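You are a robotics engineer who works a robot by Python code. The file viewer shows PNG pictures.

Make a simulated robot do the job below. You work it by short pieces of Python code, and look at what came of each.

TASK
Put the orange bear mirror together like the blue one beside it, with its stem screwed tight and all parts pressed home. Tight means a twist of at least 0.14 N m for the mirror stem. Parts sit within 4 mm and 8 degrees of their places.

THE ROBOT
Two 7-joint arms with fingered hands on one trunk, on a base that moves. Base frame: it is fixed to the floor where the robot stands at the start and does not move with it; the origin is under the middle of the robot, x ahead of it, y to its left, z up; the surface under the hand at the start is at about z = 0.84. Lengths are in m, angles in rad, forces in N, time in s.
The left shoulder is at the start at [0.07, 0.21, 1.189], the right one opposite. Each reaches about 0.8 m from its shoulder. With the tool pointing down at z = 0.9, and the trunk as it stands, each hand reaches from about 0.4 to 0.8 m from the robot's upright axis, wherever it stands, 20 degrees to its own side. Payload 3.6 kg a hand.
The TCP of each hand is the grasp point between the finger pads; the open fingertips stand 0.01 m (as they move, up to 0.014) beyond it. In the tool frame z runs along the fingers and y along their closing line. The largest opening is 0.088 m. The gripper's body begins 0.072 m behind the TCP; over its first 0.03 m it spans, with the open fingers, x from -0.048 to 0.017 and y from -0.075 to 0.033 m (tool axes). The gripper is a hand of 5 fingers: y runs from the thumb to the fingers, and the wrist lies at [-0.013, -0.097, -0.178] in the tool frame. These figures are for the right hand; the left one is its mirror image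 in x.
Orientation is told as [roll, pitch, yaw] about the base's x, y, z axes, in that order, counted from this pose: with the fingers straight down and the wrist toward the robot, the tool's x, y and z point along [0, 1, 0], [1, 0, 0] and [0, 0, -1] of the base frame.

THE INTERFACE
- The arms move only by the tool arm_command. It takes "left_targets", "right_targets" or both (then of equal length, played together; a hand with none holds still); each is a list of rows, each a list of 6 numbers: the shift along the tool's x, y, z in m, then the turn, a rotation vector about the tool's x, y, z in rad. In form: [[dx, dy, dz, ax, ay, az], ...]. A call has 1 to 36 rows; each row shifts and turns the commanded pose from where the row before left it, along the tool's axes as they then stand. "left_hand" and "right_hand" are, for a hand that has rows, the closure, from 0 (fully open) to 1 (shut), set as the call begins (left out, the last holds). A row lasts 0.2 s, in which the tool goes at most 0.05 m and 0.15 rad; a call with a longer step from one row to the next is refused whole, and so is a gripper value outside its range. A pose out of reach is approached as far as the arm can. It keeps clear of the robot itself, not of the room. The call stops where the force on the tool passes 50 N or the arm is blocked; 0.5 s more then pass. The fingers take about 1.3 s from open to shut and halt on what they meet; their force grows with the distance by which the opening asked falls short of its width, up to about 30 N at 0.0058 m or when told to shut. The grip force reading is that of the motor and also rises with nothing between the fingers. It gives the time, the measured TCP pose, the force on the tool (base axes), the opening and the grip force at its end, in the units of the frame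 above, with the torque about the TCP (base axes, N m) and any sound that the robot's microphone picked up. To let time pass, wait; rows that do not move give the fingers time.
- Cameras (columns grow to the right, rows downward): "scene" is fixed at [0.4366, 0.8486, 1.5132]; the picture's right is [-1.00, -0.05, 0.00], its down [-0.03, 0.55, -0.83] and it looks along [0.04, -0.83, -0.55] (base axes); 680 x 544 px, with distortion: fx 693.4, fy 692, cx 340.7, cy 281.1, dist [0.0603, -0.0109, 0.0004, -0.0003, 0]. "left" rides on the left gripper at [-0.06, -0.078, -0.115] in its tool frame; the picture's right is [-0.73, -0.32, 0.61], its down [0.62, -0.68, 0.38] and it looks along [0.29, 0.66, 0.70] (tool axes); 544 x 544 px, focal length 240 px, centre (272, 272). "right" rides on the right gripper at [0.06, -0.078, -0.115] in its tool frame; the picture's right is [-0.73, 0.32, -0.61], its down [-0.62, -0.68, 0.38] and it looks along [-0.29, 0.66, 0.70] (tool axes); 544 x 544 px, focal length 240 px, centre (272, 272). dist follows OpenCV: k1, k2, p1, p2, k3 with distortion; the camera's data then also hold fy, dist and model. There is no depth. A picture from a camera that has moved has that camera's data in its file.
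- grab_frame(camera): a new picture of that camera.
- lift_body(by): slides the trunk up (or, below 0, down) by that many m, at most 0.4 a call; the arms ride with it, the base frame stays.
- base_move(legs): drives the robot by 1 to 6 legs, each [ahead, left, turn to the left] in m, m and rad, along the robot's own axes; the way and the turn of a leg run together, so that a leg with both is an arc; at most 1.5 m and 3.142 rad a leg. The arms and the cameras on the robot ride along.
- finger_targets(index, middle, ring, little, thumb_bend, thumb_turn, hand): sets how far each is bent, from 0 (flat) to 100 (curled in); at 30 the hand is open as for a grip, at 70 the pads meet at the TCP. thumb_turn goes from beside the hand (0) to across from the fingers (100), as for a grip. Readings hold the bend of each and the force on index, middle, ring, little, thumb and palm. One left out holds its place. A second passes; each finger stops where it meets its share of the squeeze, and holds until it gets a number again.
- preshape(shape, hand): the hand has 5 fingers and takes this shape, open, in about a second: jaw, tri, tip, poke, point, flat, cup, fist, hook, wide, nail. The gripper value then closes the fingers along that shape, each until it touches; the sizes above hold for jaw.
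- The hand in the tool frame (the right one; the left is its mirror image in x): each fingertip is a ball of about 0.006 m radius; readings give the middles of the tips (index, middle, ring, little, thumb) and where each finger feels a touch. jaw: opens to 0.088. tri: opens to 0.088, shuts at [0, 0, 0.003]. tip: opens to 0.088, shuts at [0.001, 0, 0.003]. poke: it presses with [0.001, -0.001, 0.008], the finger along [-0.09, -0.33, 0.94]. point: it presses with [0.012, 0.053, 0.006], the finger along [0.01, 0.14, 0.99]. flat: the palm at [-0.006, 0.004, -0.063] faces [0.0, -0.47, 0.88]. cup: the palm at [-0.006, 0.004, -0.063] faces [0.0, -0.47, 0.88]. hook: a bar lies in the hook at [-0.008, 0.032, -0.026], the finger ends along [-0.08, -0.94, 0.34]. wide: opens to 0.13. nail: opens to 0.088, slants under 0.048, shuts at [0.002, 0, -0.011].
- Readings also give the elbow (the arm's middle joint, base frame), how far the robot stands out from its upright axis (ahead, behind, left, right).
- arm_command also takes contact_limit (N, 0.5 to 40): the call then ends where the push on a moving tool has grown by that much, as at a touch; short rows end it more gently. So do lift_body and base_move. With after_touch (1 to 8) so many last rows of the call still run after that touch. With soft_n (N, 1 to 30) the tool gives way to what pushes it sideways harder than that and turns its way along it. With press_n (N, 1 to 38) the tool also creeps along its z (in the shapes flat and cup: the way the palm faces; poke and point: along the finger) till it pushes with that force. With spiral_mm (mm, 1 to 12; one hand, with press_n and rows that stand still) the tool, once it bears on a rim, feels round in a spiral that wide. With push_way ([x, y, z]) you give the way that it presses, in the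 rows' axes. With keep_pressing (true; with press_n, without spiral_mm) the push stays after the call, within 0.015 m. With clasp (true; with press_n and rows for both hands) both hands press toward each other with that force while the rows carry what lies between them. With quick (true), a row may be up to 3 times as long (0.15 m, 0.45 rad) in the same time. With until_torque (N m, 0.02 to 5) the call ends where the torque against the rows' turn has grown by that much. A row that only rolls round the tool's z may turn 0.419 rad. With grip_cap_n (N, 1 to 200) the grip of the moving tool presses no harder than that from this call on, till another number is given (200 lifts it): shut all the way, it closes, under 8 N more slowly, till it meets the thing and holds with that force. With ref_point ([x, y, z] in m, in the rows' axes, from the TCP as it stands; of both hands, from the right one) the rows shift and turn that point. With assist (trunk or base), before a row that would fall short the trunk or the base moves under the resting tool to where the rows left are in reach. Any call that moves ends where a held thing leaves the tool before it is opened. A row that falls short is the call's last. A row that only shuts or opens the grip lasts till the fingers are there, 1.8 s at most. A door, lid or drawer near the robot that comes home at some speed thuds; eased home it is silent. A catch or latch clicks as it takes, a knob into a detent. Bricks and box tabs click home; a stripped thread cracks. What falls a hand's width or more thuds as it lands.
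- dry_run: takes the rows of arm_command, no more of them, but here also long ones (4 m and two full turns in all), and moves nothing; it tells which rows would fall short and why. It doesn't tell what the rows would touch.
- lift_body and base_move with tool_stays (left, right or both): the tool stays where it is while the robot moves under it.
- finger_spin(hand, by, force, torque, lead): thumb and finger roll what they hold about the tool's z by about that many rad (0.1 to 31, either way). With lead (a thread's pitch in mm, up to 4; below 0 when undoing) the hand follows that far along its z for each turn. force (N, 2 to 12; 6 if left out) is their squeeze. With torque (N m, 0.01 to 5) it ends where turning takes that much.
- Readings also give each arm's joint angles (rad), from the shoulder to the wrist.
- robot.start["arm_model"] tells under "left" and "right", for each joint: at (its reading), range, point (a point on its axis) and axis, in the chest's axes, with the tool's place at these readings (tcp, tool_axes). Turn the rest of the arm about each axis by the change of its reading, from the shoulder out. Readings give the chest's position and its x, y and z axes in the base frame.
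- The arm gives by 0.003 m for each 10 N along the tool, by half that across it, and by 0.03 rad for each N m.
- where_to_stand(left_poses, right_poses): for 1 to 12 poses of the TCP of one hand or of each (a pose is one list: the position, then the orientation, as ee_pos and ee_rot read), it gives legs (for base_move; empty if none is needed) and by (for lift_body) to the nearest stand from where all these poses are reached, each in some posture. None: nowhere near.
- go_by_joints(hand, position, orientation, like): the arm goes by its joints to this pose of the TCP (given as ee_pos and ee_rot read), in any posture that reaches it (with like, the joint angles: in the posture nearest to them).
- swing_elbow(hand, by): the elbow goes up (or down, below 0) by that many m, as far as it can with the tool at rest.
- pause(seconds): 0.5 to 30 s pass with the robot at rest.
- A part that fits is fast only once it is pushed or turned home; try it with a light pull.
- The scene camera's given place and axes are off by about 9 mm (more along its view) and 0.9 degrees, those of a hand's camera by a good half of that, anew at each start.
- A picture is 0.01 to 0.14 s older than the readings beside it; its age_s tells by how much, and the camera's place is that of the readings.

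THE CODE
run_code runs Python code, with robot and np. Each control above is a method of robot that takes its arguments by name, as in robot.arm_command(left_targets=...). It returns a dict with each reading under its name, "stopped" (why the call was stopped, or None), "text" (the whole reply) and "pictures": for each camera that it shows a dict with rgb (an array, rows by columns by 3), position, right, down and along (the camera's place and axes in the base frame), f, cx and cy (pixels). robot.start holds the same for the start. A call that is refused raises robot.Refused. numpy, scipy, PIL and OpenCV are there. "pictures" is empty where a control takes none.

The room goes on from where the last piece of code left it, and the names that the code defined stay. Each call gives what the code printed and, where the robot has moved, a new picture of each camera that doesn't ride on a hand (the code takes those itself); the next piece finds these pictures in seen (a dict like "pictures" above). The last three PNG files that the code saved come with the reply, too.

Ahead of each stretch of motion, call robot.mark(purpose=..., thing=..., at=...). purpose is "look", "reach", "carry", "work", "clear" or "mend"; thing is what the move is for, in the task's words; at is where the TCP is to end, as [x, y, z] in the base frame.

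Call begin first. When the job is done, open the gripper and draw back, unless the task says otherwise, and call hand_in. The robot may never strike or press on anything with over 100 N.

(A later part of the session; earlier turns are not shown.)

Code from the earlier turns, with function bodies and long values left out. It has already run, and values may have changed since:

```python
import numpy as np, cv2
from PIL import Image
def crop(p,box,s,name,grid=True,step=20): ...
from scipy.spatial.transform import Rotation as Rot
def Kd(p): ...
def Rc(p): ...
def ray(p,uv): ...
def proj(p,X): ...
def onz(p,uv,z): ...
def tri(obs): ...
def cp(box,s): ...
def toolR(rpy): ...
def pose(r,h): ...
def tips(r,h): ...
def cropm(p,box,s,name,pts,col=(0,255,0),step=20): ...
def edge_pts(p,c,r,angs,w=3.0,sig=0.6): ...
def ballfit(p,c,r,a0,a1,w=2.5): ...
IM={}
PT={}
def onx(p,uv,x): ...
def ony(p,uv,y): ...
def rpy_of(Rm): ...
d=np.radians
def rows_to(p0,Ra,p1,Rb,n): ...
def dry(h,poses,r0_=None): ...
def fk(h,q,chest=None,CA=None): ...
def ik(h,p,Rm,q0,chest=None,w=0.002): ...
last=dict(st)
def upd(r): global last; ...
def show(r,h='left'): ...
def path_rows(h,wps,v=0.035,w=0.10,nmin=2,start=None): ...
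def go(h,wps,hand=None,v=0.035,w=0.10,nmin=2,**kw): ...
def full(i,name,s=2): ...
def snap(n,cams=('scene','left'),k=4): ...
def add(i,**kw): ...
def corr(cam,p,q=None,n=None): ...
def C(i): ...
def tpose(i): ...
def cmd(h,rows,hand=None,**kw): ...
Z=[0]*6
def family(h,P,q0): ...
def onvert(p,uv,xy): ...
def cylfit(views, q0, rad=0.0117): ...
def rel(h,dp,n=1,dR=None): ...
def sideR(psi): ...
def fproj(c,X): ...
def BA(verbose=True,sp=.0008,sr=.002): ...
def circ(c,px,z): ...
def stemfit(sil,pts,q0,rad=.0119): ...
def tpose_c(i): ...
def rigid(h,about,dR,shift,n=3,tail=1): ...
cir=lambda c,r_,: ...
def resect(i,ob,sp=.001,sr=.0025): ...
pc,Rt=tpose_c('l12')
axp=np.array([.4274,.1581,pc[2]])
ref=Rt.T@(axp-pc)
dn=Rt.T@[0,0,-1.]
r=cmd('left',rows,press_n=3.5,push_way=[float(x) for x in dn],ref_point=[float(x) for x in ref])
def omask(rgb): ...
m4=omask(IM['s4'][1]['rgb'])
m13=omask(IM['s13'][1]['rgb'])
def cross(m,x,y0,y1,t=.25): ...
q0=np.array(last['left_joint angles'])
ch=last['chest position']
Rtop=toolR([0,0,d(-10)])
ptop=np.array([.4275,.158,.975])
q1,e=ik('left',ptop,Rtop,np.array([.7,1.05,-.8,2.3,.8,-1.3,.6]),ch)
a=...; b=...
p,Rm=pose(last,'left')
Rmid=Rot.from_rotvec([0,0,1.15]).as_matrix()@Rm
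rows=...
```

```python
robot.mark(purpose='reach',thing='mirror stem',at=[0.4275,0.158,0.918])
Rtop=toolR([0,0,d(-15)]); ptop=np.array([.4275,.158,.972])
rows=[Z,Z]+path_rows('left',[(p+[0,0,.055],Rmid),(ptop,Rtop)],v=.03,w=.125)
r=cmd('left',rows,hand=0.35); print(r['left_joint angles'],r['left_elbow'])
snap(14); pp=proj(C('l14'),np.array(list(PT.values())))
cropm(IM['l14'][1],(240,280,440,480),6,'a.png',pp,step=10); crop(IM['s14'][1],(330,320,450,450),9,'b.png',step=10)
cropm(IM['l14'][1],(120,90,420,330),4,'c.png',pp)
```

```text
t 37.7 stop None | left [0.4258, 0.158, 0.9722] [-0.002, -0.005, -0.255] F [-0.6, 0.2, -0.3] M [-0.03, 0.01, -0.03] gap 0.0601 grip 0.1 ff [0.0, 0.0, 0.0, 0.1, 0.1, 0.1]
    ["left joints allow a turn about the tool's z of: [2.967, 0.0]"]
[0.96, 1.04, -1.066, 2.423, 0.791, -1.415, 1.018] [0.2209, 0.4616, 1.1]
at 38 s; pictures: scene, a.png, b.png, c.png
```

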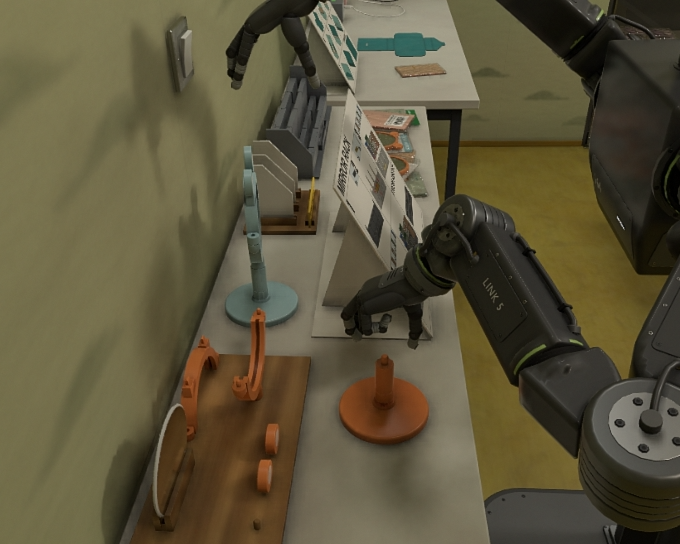

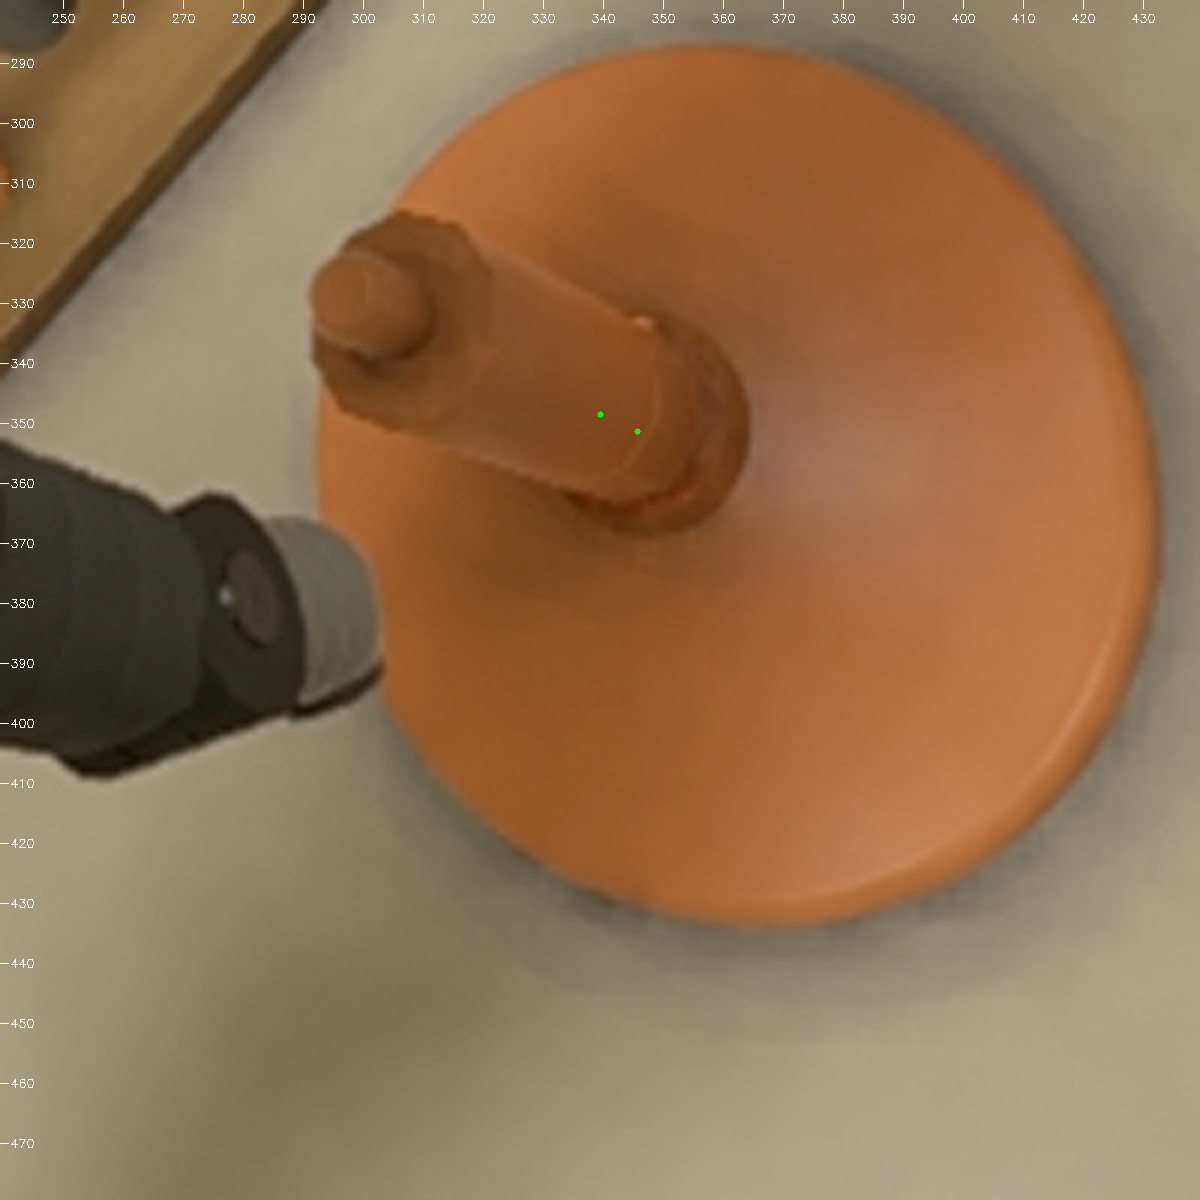

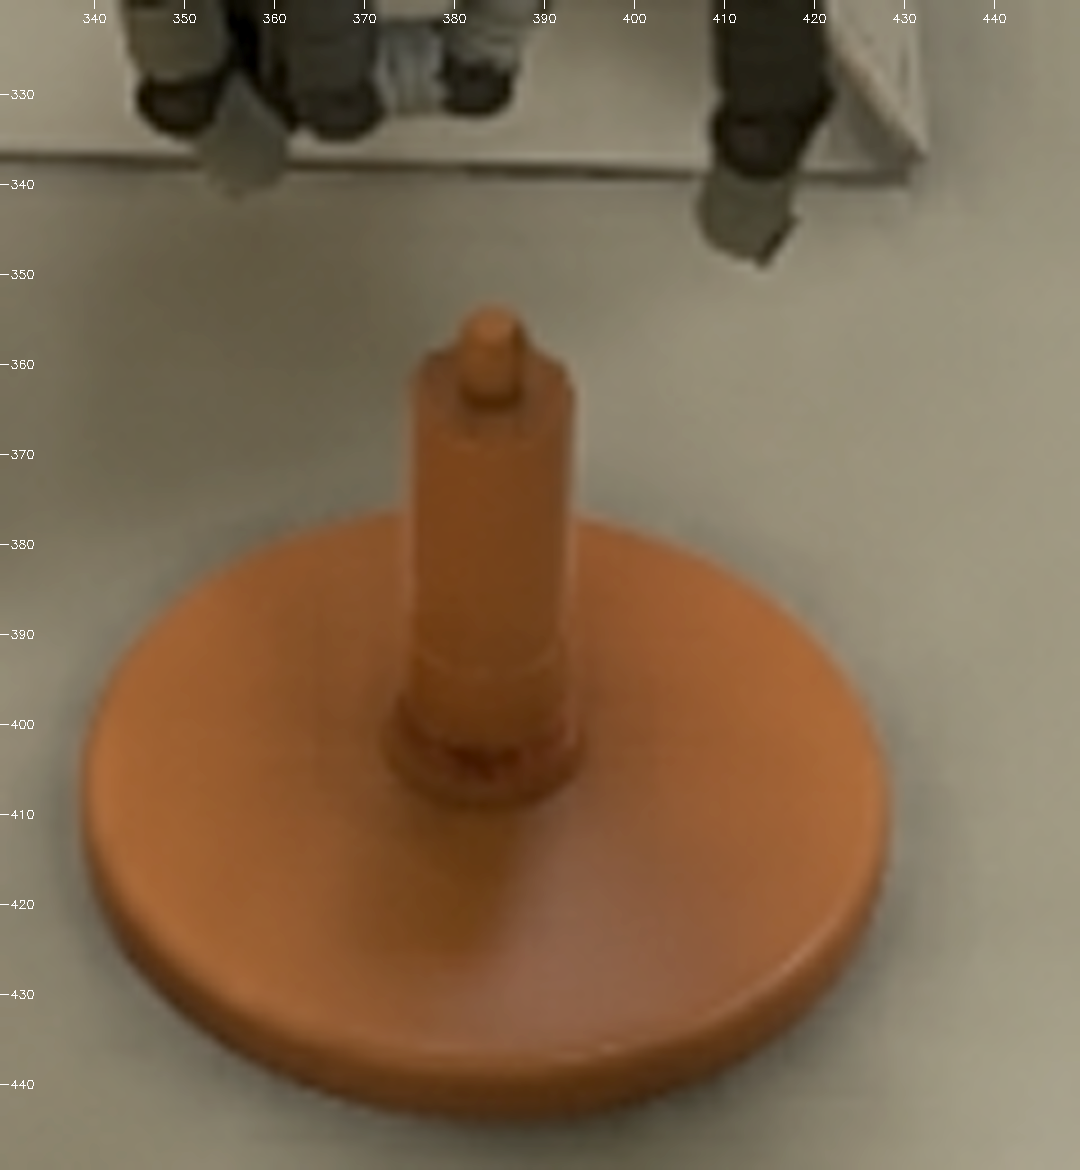

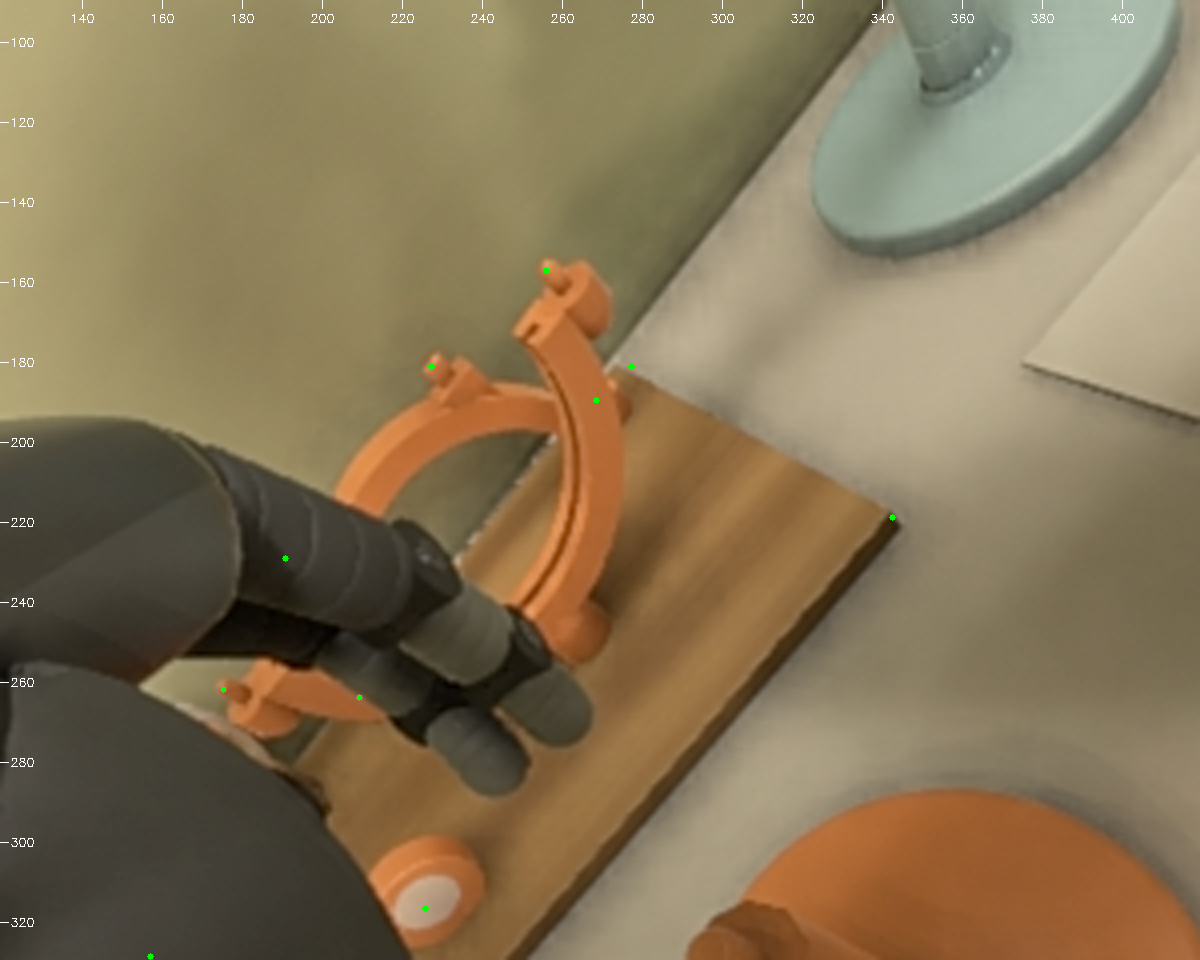

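```python
Ac=cp((240,280),6);Cc=cp((120,90),4);Sc=cp((330,320),9)
resect('l14',dict(lowpegL=Cc(225,688),lowpegR=Cc(548,266),earpegR=Cc(433,362),ear1f=Cc(427,903),boardFR=Cc(890,513)))
l14=C('l14'); s14=C('s14')
sh,u,e=stemfit([(l14,[Ac(*x) for x in[(480,235),(610,313),(400,432),(570,492)]],1.5),(s14,[Sc(*x) for x in[(410,420),(410,560),(574,420),(570,560)]],1)],
  [(l14,0,Ac(403,320)),(l14,.014,Ac(343,290)),(s14,0,Sc(492,392)),(s14,.014,Sc(493,324))],[.43,.157,.93,0,0])
print(sh,u,np.round(e,1),'foot',sh-.06*u)
pc,Rt=tpose_c('l14'); print(pc,tpose('l14')[0])
for dz in(0,.06,.12,.18):
    ch=np.array(last['chest position'])+[0,0,dz]; q=np.array(last['left_joint angles']); print('trunk',dz)
    for P in [[.608,.143,.885],[.428,.158,.95],[.677,.315,.96],[.428,.158,1.07],[.428,.158,1.15],[.682,.147,.918]]:
        qq,e=ik('left',np.array(P),toolR([0,0,0]),q,ch); print('  ',P,np.round(qq,2),round(e,4),np.round(fk('left',qq,ch)[2][3],2))
```

```text
resect l14 [-0.0001  0.0007 -0.0007 -0.0021 -0.0003  0.0003] [-0.  -0.6 -0.1  0.1 -0.3  0.3 -0.1  0.2  0.6  0. ]
[0.4277 0.1578 0.9272] [ 0.0061 -0.01    0.9999] [ 0.5 -0.  -0.2  0.1 -0.  -0.1  0.2  0.   0.8 -0.  -0.3 -0.1 -0.1  0.1 -0.1 -0.6] foot [0.4273 0.1584 0.8672]
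[0.427  0.1594 0.9731] [0.428  0.1586 0.973 ]
trunk 0
   [0.608, 0.143, 0.885] [ 1.01  0.6  -1.17  1.58  0.61 -1.22  0.95] 0.0 [0.3  0.36 1.06]
   [0.428, 0.158, 0.95] [ 1.41  1.   -1.65  2.4   0.7  -1.41  1.49] 0.0001 [0.26 0.45 1.16]
   [0.677, 0.315, 0.96] [ 1.16  0.75 -1.01  1.21  0.96 -1.1   0.39] 0.0001 [0.3  0.4  1.11]
   [0.428, 0.158, 1.07] [ 1.96  0.99 -1.75  2.41  1.17 -1.41  1.46] 0.0001 [0.25 0.45 1.26]
   [0.428, 0.158, 1.15] [ 2.26  0.96 -1.79  2.3   1.46 -1.41  1.35] 0.0001 [0.23 0.44 1.31]
   [0.682, 0.147, 0.918] [ 1.16  0.45 -1.15  1.21  0.72 -1.14  0.74] 0.0001 [0.34 0.32 1.09]
trunk 0.06
   [0.608, 0.143, 0.885] [ 0.93  0.57 -1.21  1.48  0.52 -1.1   0.97] 0.0 [0.3  0.35 1.1 ]
   [0.428, 0.158, 0.95] [ 0.99  0.97 -1.42  2.33  0.48 -1.41  1.39] 0.0001 [0.24 0.45 1.15]
   [0.677, 0.315, 0.96] [ 1.08  0.72 -1.05  1.14  0.93 -0.97  0.39] 0.0001 [0.3  0.39 1.15]
   [0.428, 0.158, 1.07] [ 1.71  1.   -1.73  2.43  0.94 -1.41  1.5 ] 0.0001 [0.26 0.45 1.27]
   [0.428, 0.158, 1.15] [ 2.03  0.99 -1.76  2.39  1.25 -1.41  1.44] 0.0001 [0.25 0.45 1.33]
   [0.682, 0.147, 0.918] [ 1.08  0.41 -1.18  1.11  0.67 -1.01  0.75] 0.0001 [0.33 0.31 1.12]
trunk 0.12
   [0.608, 0.143, 0.885] [ 0.86  0.5  -1.24  1.32  0.45 -0.96  0.99] 0.0 [0.29 0.33 1.13]
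   [0.428, 0.158, 0.95] [ 0.67  0.91 -1.24  2.21  0.29 -1.34  1.29] 0.0 [0.21 0.44 1.15]
   [0.677, 0.315, 0.96] [ 1.01  0.67 -1.08  1.02  0.92 -0.83  0.37] 0.0001 [0.3  0.38 1.19]
   [0.428, 0.158, 1.07] [ 1.41  1.   -1.65  2.4   0.7  -1.41  1.49] 0.0001 [0.26 0.45 1.28]
   [0.428, 0.158, 1.15] [ 1.79  1.   -1.74  2.43  1.02 -1.41  1.49] 0.0001 [0.26 0.45 1.35]
   [0.682, 0.147, 0.918] [ 1.02  0.34 -1.21  0.94  0.63 -0.86  0.75] 0.0001 [0.33 0.29 1.16]
trunk 0.18
   [0.608, 0.143, 0.885] [ 0.8   0.41 -1.26  1.1   0.39 -0.79  1.  ] 0.0001 [0.29 0.31 1.17]
   [0.428, 0.158, 0.95] [ 0.57  0.86 -1.28  2.06  0.16 -1.21  1.32] 0.0 [0.2  0.42 1.19]
   [0.677, 0.315, 0.96] [ 0.96  0.57 -1.09  0.82  0.94 -0.68  0.29] 0.0001 [0.3  0.35 1.23]
   [0.428, 0.158, 1.07] [ 0.99  0.97 -1.42  2.33  0.48 -1.41  1.39] 0.0001 [0.24 0.45 1.27]
   [0.428, 0.158, 1.15] [ 1.51  1.   -1.69  2.42  0.78 -1.41  1.5 ] 0.0001 [0.26 0.45 1.36]
   [0.682, 0.147, 0.918] [ 0.98  0.21 -1.23  0.65  0.64 -0.67  0.68] 0.0002 [0.33 0.25 1.21]
at 38 s; pictures: none, as the robot has not moved
```

```python
r=upd(robot.preshape(shape='tip',hand='left')); show(r)
p,Rm=pose(last,'left'); pe=(p+pc+tpose('l14')[0])/3; print(p,pe)
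Rs=toolR([0,0,d(-35)])
tgt=np.array([.4277,.1579,.9222])+Rs@[0,0.001,0]
r=go('left',[(p+(tgt-pe),Rs)],hand=0.52,v=0.015,w=.08); print(r['left_fingertips'])
snap(15); print(tpose('l15')[0])
cropm(IM['l15'][1],(200,240,400,420),6,'a.png',fproj(C('l15'),np.array([sh,sh+.014*u])),step=10)
```

```text
t 38.6 stop None | left [0.4258, 0.1578, 0.9722] [-0.004, -0.005, -0.255] F [0.2, 0.5, 0.4] M [0.01, 0.0, -0.01] gap 0.0829 grip 0.1 ff [0.0, 0.0, 0.0, 0.0, 0.1, 0.0]
[0.4258 0.1578 0.9722] [0.4269 0.1586 0.9728]
t 40.5 stop None | left [0.4284, 0.1582, 0.9219] [-0.001, 0.002, -0.609] F [0.2, -0.5, -1.1] M [0.02, 0.01, 0.0] gap 0.0413 grip 0.1 ff [0.0, 0.0, 0.0, 0.0, 0.1, 0.1]
    ["left joints allow a turn about the tool's z of: [3.316, -0.524]"]
[[0.0004, 0.0277, 0.0029], [0.0073, -0.0024, -0.0405], [0.0205, -0.0061, -0.0458], [0.0302, -0.0065, -0.0519], [-0.0001, -0.0271, 0.0022]]
[0.4297 0.1586 0.9221]
at 41 s; pictures: scene, a.png
```

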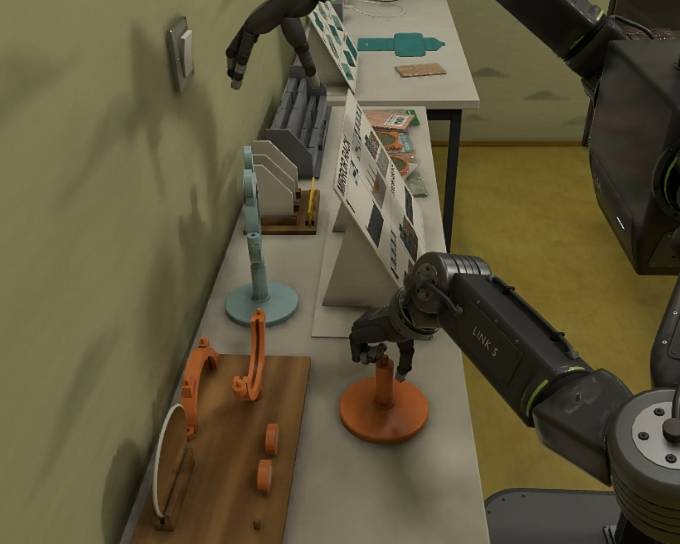

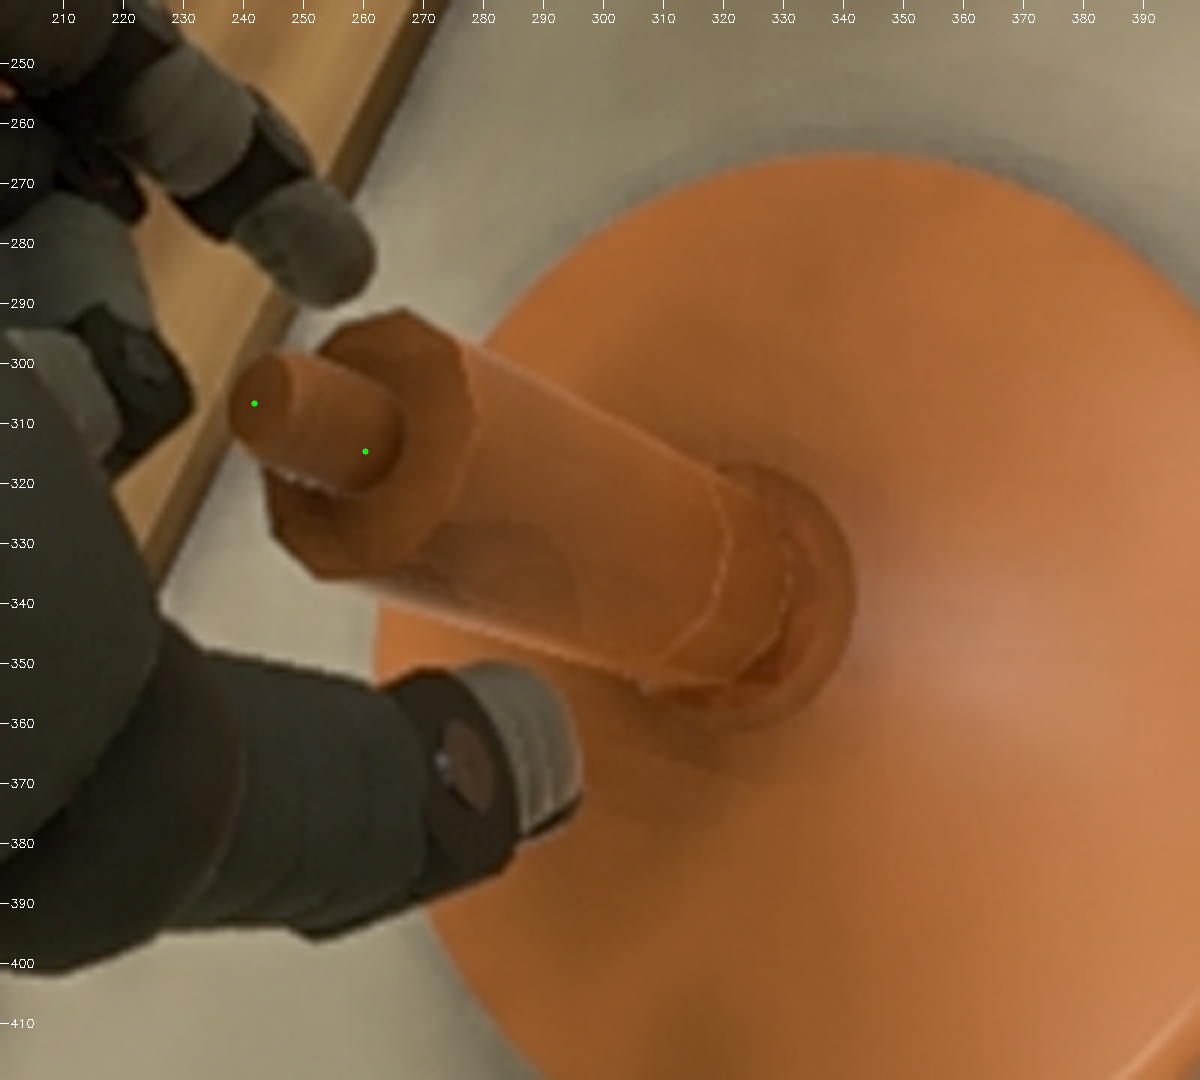

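```python
robot.mark(purpose='work',thing='mirror stem',at=[0.4277,0.158,0.918])
r=upd(robot.finger_spin(hand='left',by=6.28,force=6,torque=0.08,lead=2.0)); show(r); print(r['left_fingertips'])
snap(16); print(tpose('l16')[0])
a=crop(IM['l15'][1],(220,250,440,440),3,'a.png');b=crop(IM['l16'][1],(220,250,440,440),3,'a.png');Image.fromarray(np.hstack([a,b])).save('a.png')
a=crop(IM['s15'][1],(355,340,415,420),10,'b.png',step=10);b=crop(IM['s16'][1],(355,340,415,420),10,'b.png',step=10);Image.fromarray(np.hstack([a,b])).save('b.png')
```

```text
t 67.8 stop None | left [0.4297, 0.1575, 0.9202] [0.0, 0.005, -0.617] F [0.1, 0.2, 0.8] M [0.01, 0.03, 0.0] gap 0.0282 grip 0.1 ff [0.0, 0.0, 0.0, 0.1, 0.0, 0.1]
    ['left_mean force: [-0.29, 0.62, -0.01]', 'right_mean force: [0.25, 0.01, -0.09]', 'fingers rolled: 6.266', 'strokes: 12']
[[-0.0009, 0.0199, 0.0031], [0.0073, -0.0031, -0.0437], [0.0196, -0.0061, -0.0482], [0.0295, -0.0062, -0.0547], [-0.0003, -0.0227, 0.0035]]
[0.4294 0.1584 0.9197]
at 68 s; pictures: scene, a.png, b.png
```

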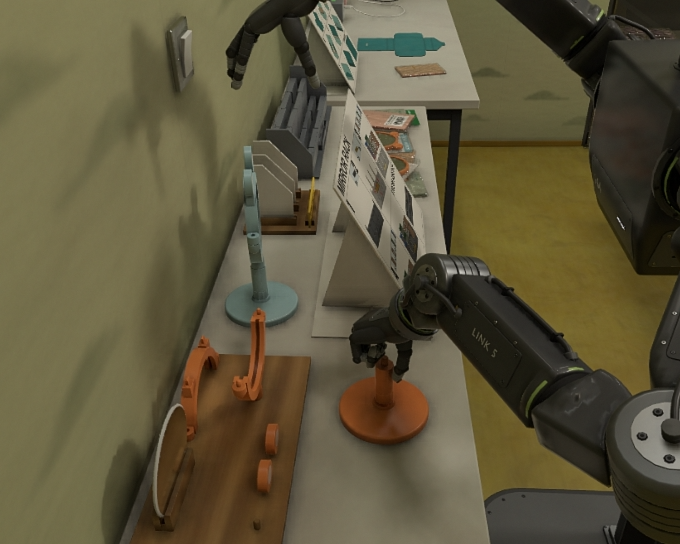

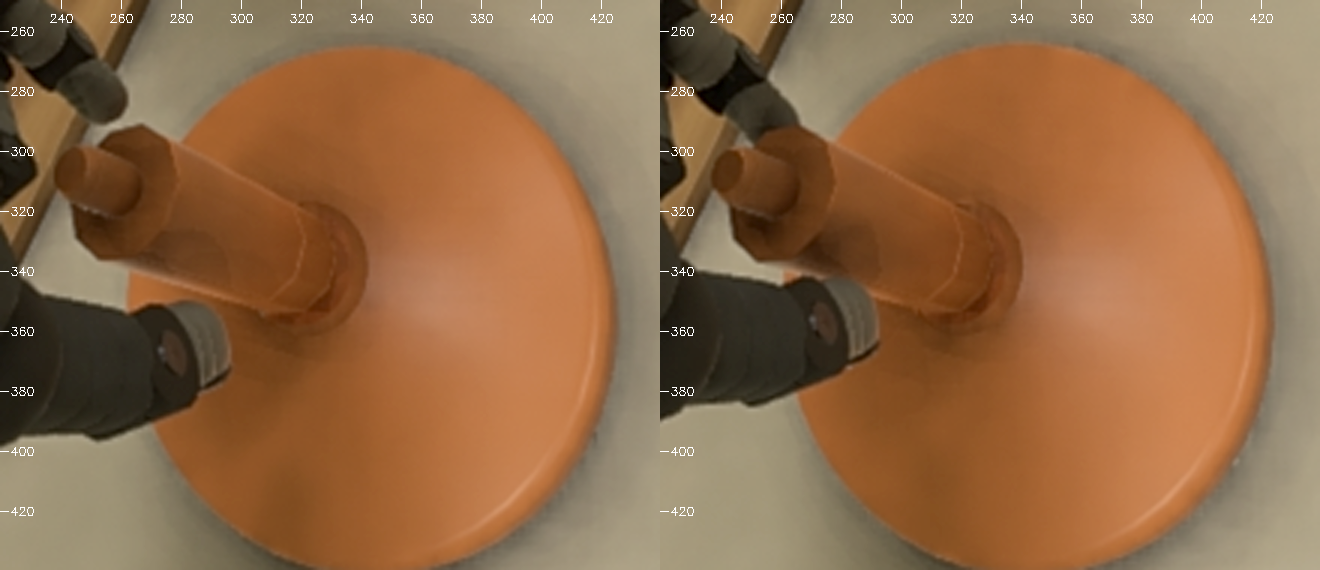

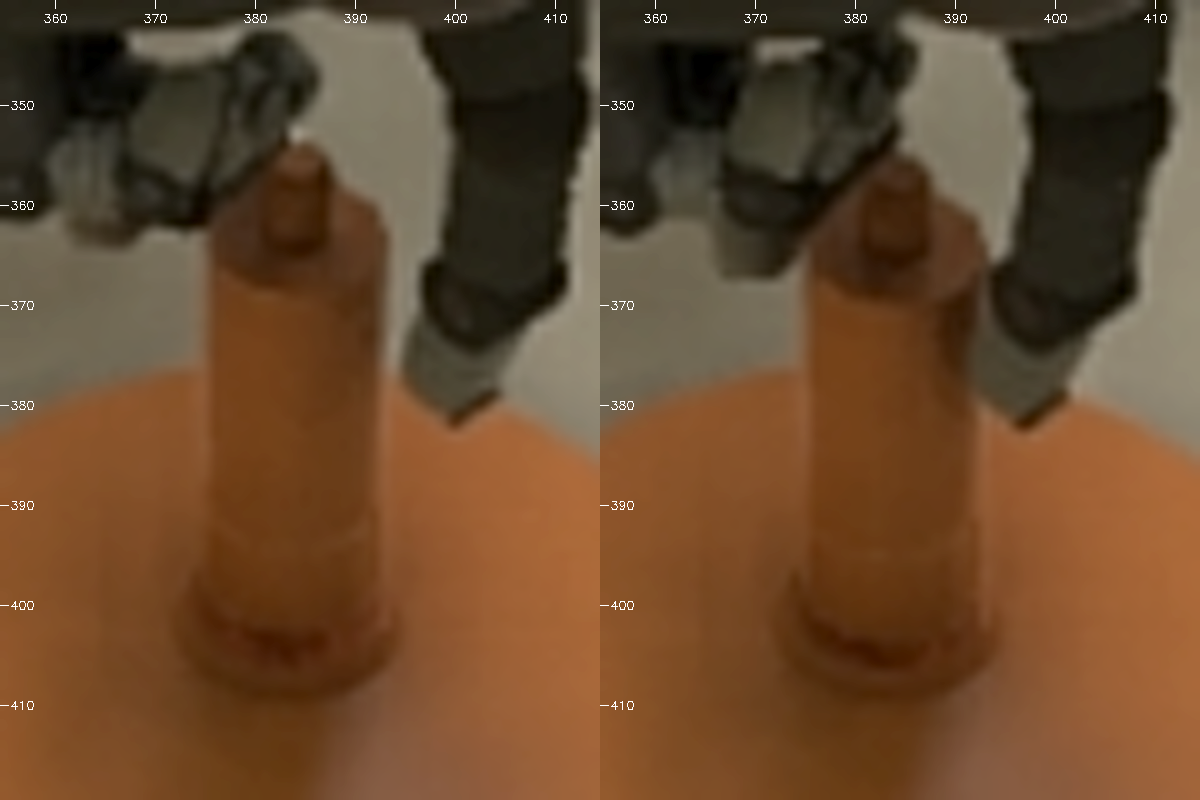

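```python
r=upd(robot.finger_spin(hand='left',by=10,force=6,torque=0.06,lead=2.0)); show(r); print(r['left_fingertips'])
snap(17); print(tpose('l17')[0])
a=crop(IM['l16'][1],(230,280,360,380),5,'a.png');b=crop(IM['l17'][1],(230,280,360,380),5,'a.png');Image.fromarray(np.hstack([a,b])).save('a.png')
a=crop(IM['s16'][1],(355,340,415,420),10,'b.png',step=10);b=crop(IM['s17'][1],(355,340,415,420),10,'b.png',step=10);Image.fromarray(np.hstack([a,b])).save('b.png')
```

```text
t 106.1 stop None | left [0.4293, 0.1583, 0.917] [0.0, 0.005, -0.617] F [-0.4, 0.1, 0.7] M [-0.04, -0.01, 0.01] gap 0.0298 grip 0.0 ff [0.1, 0.1, 0.0, 0.1, 0.0, 0.0]
    ['left_mean force: [0.02, 0.05, 0.18]', 'right_mean force: [0.01, -0.2, 0.03]', 'fingers rolled: 10.001', 'strokes: 18']
[[-0.0004, 0.0203, 0.0044], [0.0077, -0.0019, -0.0422], [0.0209, -0.0054, -0.0499], [0.0306, -0.0057, -0.0537], [0.0018, -0.0227, 0.0023]]
[0.4298 0.1586 0.9158]
at 106 s; pictures: scene, a.png, b.png
```

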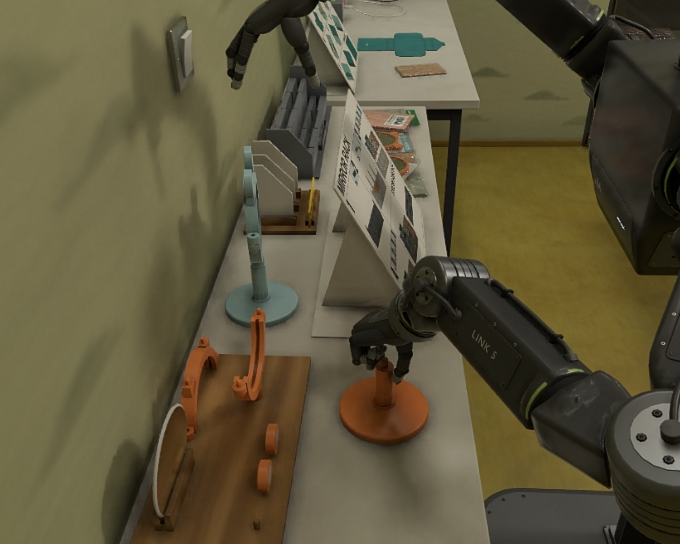

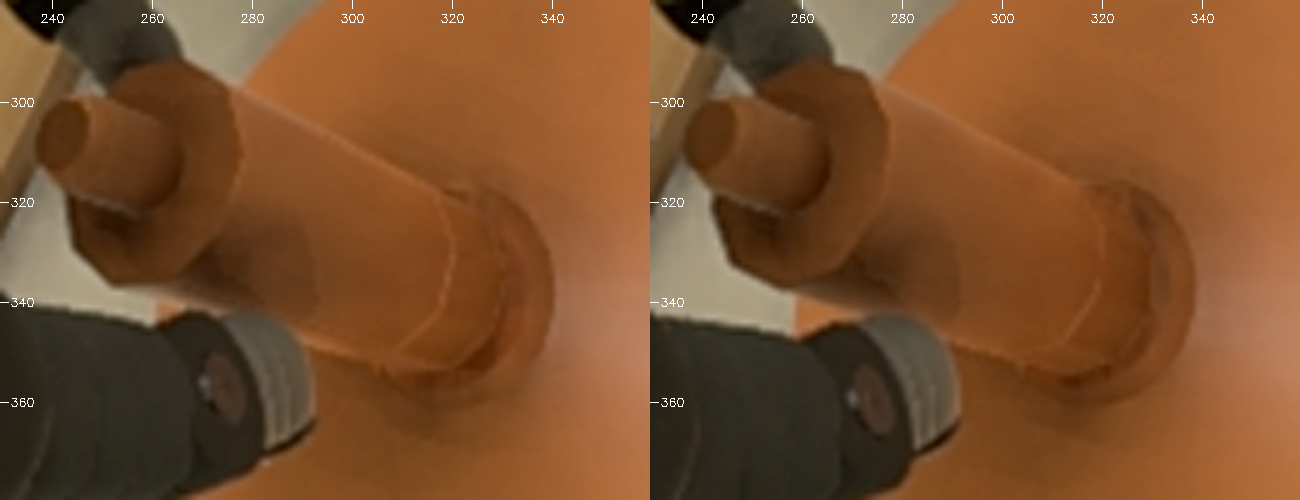

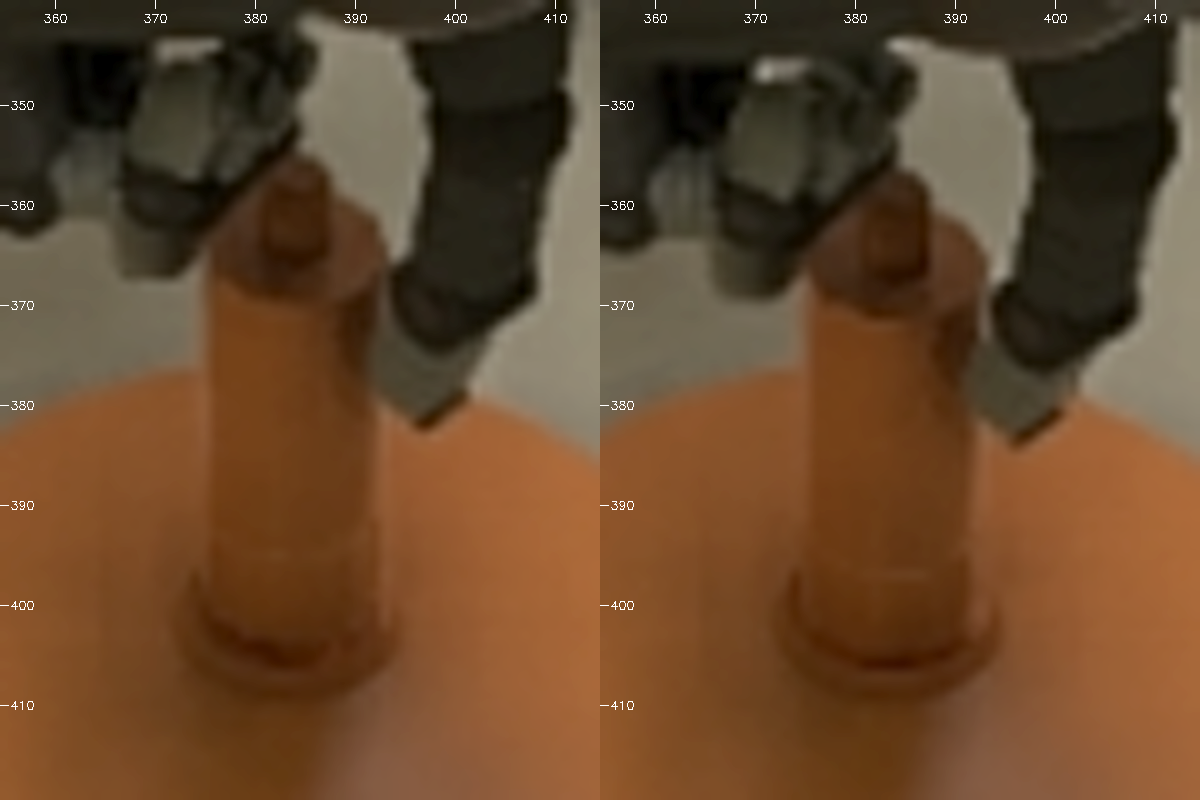

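```python
r=upd(robot.finger_spin(hand='left',by=3.5,force=6,torque=0.06,lead=2.0)); show(r); print(r['left_fingertips'])
snap(18); print(tpose('l18')[0])
a=crop(IM['l17'][1],(230,280,360,380),5,'a.png');b=crop(IM['l18'][1],(230,280,360,380),5,'a.png');Image.fromarray(np.hstack([a,b])).save('a.png')
a=crop(IM['s17'][1],(355,340,415,420),10,'b.png',step=10);b=crop(IM['s18'][1],(355,340,415,420),10,'b.png',step=10);Image.fromarray(np.hstack([a,b])).save('b.png')
```

```text
t 115.3 stop the twist at the wrist rose to the torque asked for | left [0.4294, 0.1584, 0.9169] [0.001, 0.006, -0.617] F [1.0, 0.7, 0.6] M [0.03, -0.01, 0.01] gap 0.0227 grip 0.0 ff [0.0, 0.0, 0.0, 0.1, 0.1, 0.0]
    ['left_mean force: [0.34, 0.35, 0.15]', 'right_mean force: [-0.1, -0.12, 0.0]', 'fingers rolled: 1.728', 'strokes: 3', 'stopped: the twist at the wrist rose to the torque asked for']
[[-0.008, 0.0169, 0.0031], [0.0065, -0.0038, -0.0435], [0.0209, -0.0054, -0.0499], [0.0312, -0.0063, -0.055], [0.009, -0.0198, 0.0024]]
[0.4299 0.1586 0.9158]
at 115 s; pictures: scene, a.png, b.png
```

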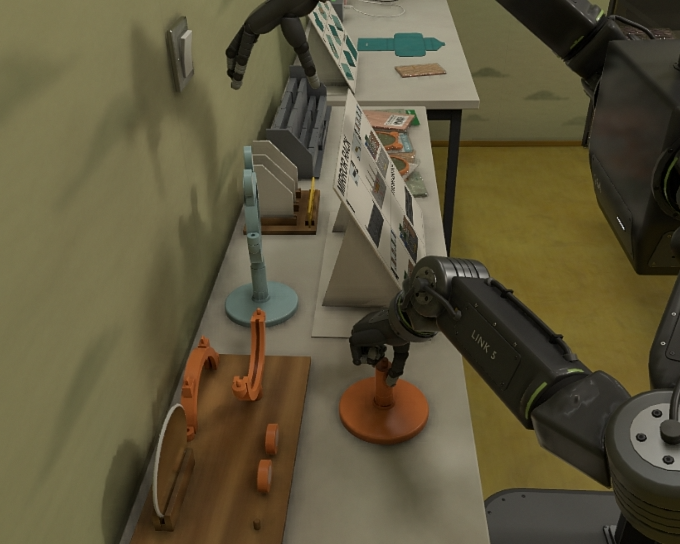

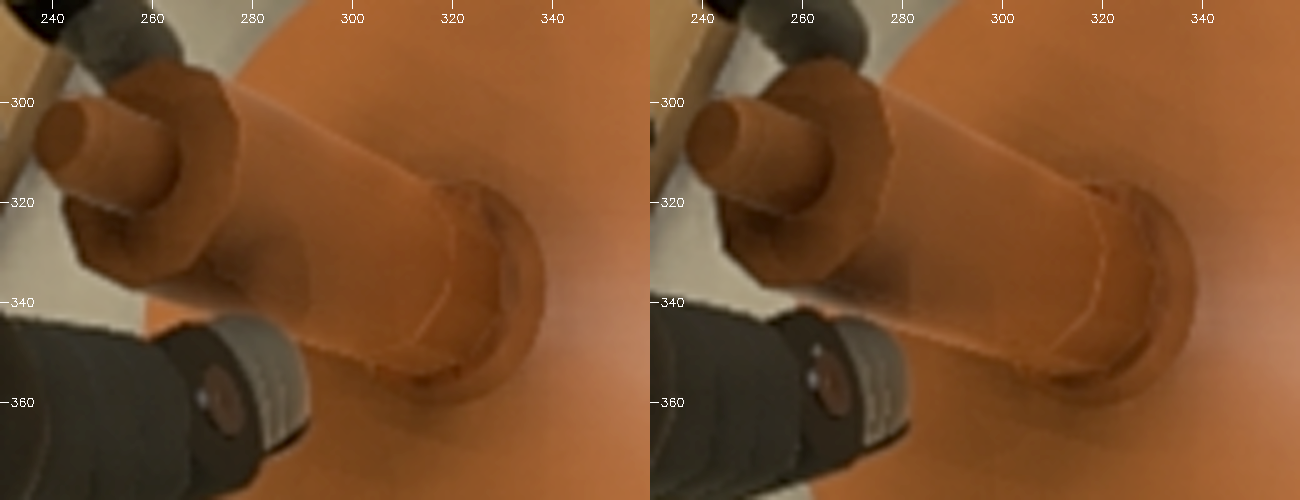

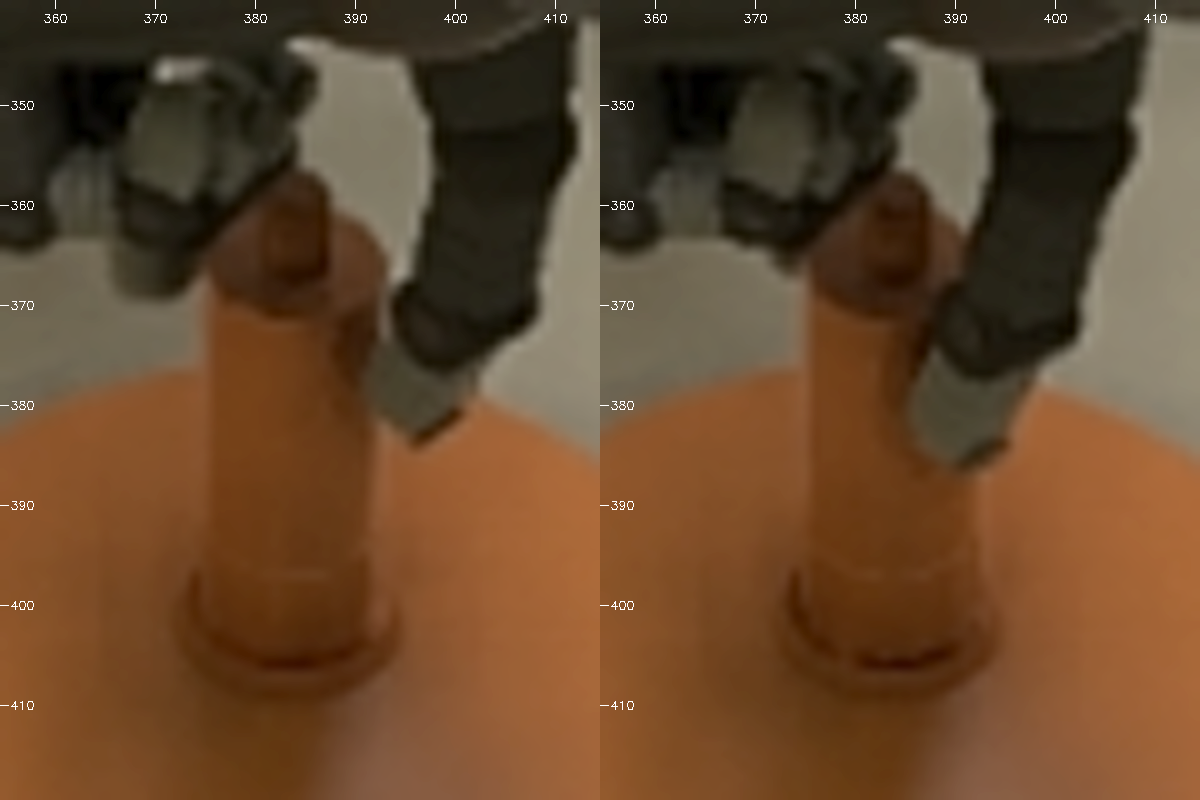

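```python
r=upd(robot.preshape(shape='tri',hand='left')); show(r)
r=cmd('left',[[0,-.0003,.004,0,0,0],[0,0,.004,0,0,0],[0,0,.002,0,0,0],Z,Z,Z,Z,Z,Z],hand=1.0,grip_cap_n=24); print(r['left_fingertips'])
snap(19)
crop(IM['l19'][1],(200,260,360,390),6,'a.png')
```

```text
t 116.3 stop None | left [0.4293, 0.1584, 0.9169] [0.001, 0.005, -0.616] F [-0.1, -0.3, -0.4] M [0.02, 0.0, -0.02] gap 0.079 grip 0.1 ff [0.0, 0.0, 0.0, 0.1, 0.0, 0.0]
t 118.9 stop None | left [0.4291, 0.1581, 0.9071] [0.001, 0.005, -0.616] F [-0.5, 0.0, 0.0] M [0.03, -0.03, -0.01] gap 0.0224 grip 0.0 ff [0.1, 0.0, 0.1, 0.0, 0.5, 0.0]
    ['left_mean force: [-0.17, -0.03, -0.13]', 'left_touch: [-, -, -, -, [-0.0002, -0.0138, 0.0028]]', 'right_mean force: [0.21, 0.07, 0.0]', "left joints allow a turn about the tool's z of: [3.491, -0.524]"]
[[-0.0071, 0.0157, 0.0035], [0.0077, 0.0141, 0.0026], [0.0211, -0.0056, -0.0454], [0.0309, -0.0071, -0.0522], [-0.0011, -0.0201, 0.0038]]
at 119 s; pictures: scene, a.png
```

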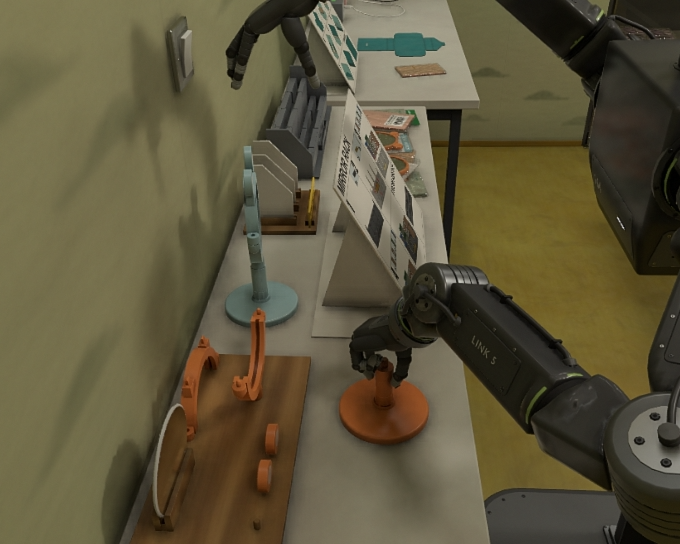

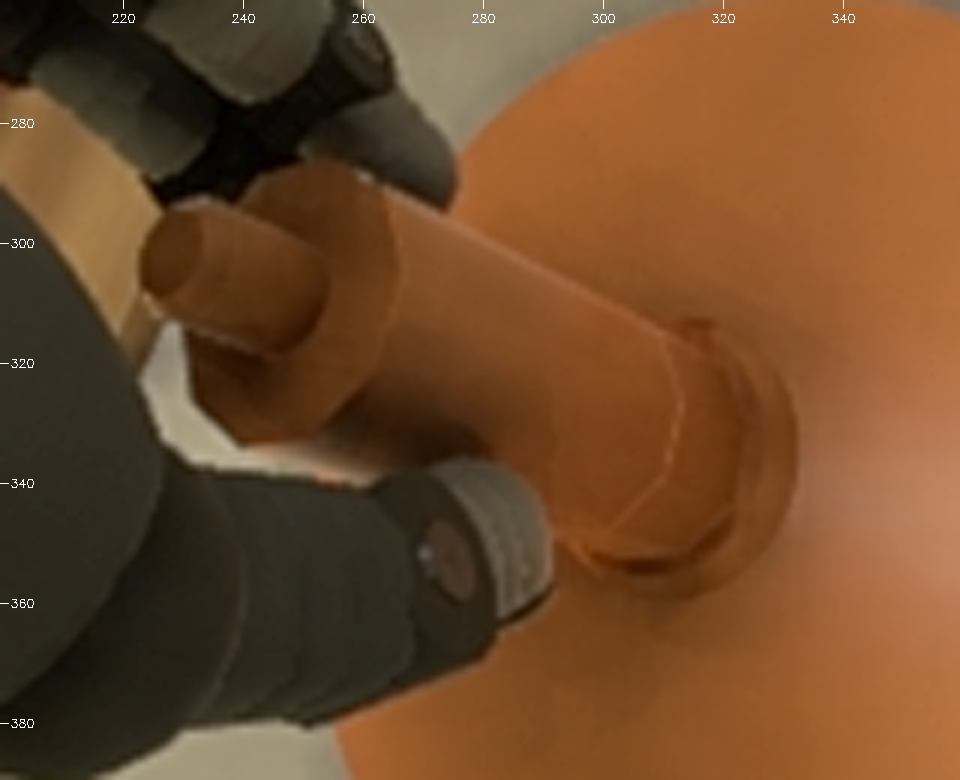

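```python
r=cmd('left',[Z,Z,Z,Z,Z],hand=1.0,grip_cap_n=24); print(r['left_fingertips'])
snap(20,('left',))
crop(IM['l20'][1],(200,260,360,390),6,'a.png')
```

```text
t 120.2 stop None | left [0.4301, 0.1593, 0.9066] [0.006, 0.003, -0.613] F [2.9, 5.6, -0.3] M [0.09, -0.12, 0.02] gap 0.0138 grip 23.4 ff [12.8, 20.5, 0.0, 0.0, 22.4, 0.0]
    ['left_mean force: [0.91, 2.06, 0.13]', 'left_touch: [[-0.0064, 0.0102, 0.0034], [0.003, 0.0095, 0.0075], -, -, [-0.002, -0.0131, 0.0026]]', 'right_mean force: [-0.19, 0.12, -0.23]', "left joints allow a turn about the tool's z of: [3.491, -0.524]"]
[[-0.0071, 0.0145, 0.0032], [0.0058, 0.0116, 0.0032], [0.0207, -0.006, -0.052], [0.0301, -0.0065, -0.0568], [0.0001, -0.0171, 0.0018]]
at 120 s; pictures: scene, a.png
```

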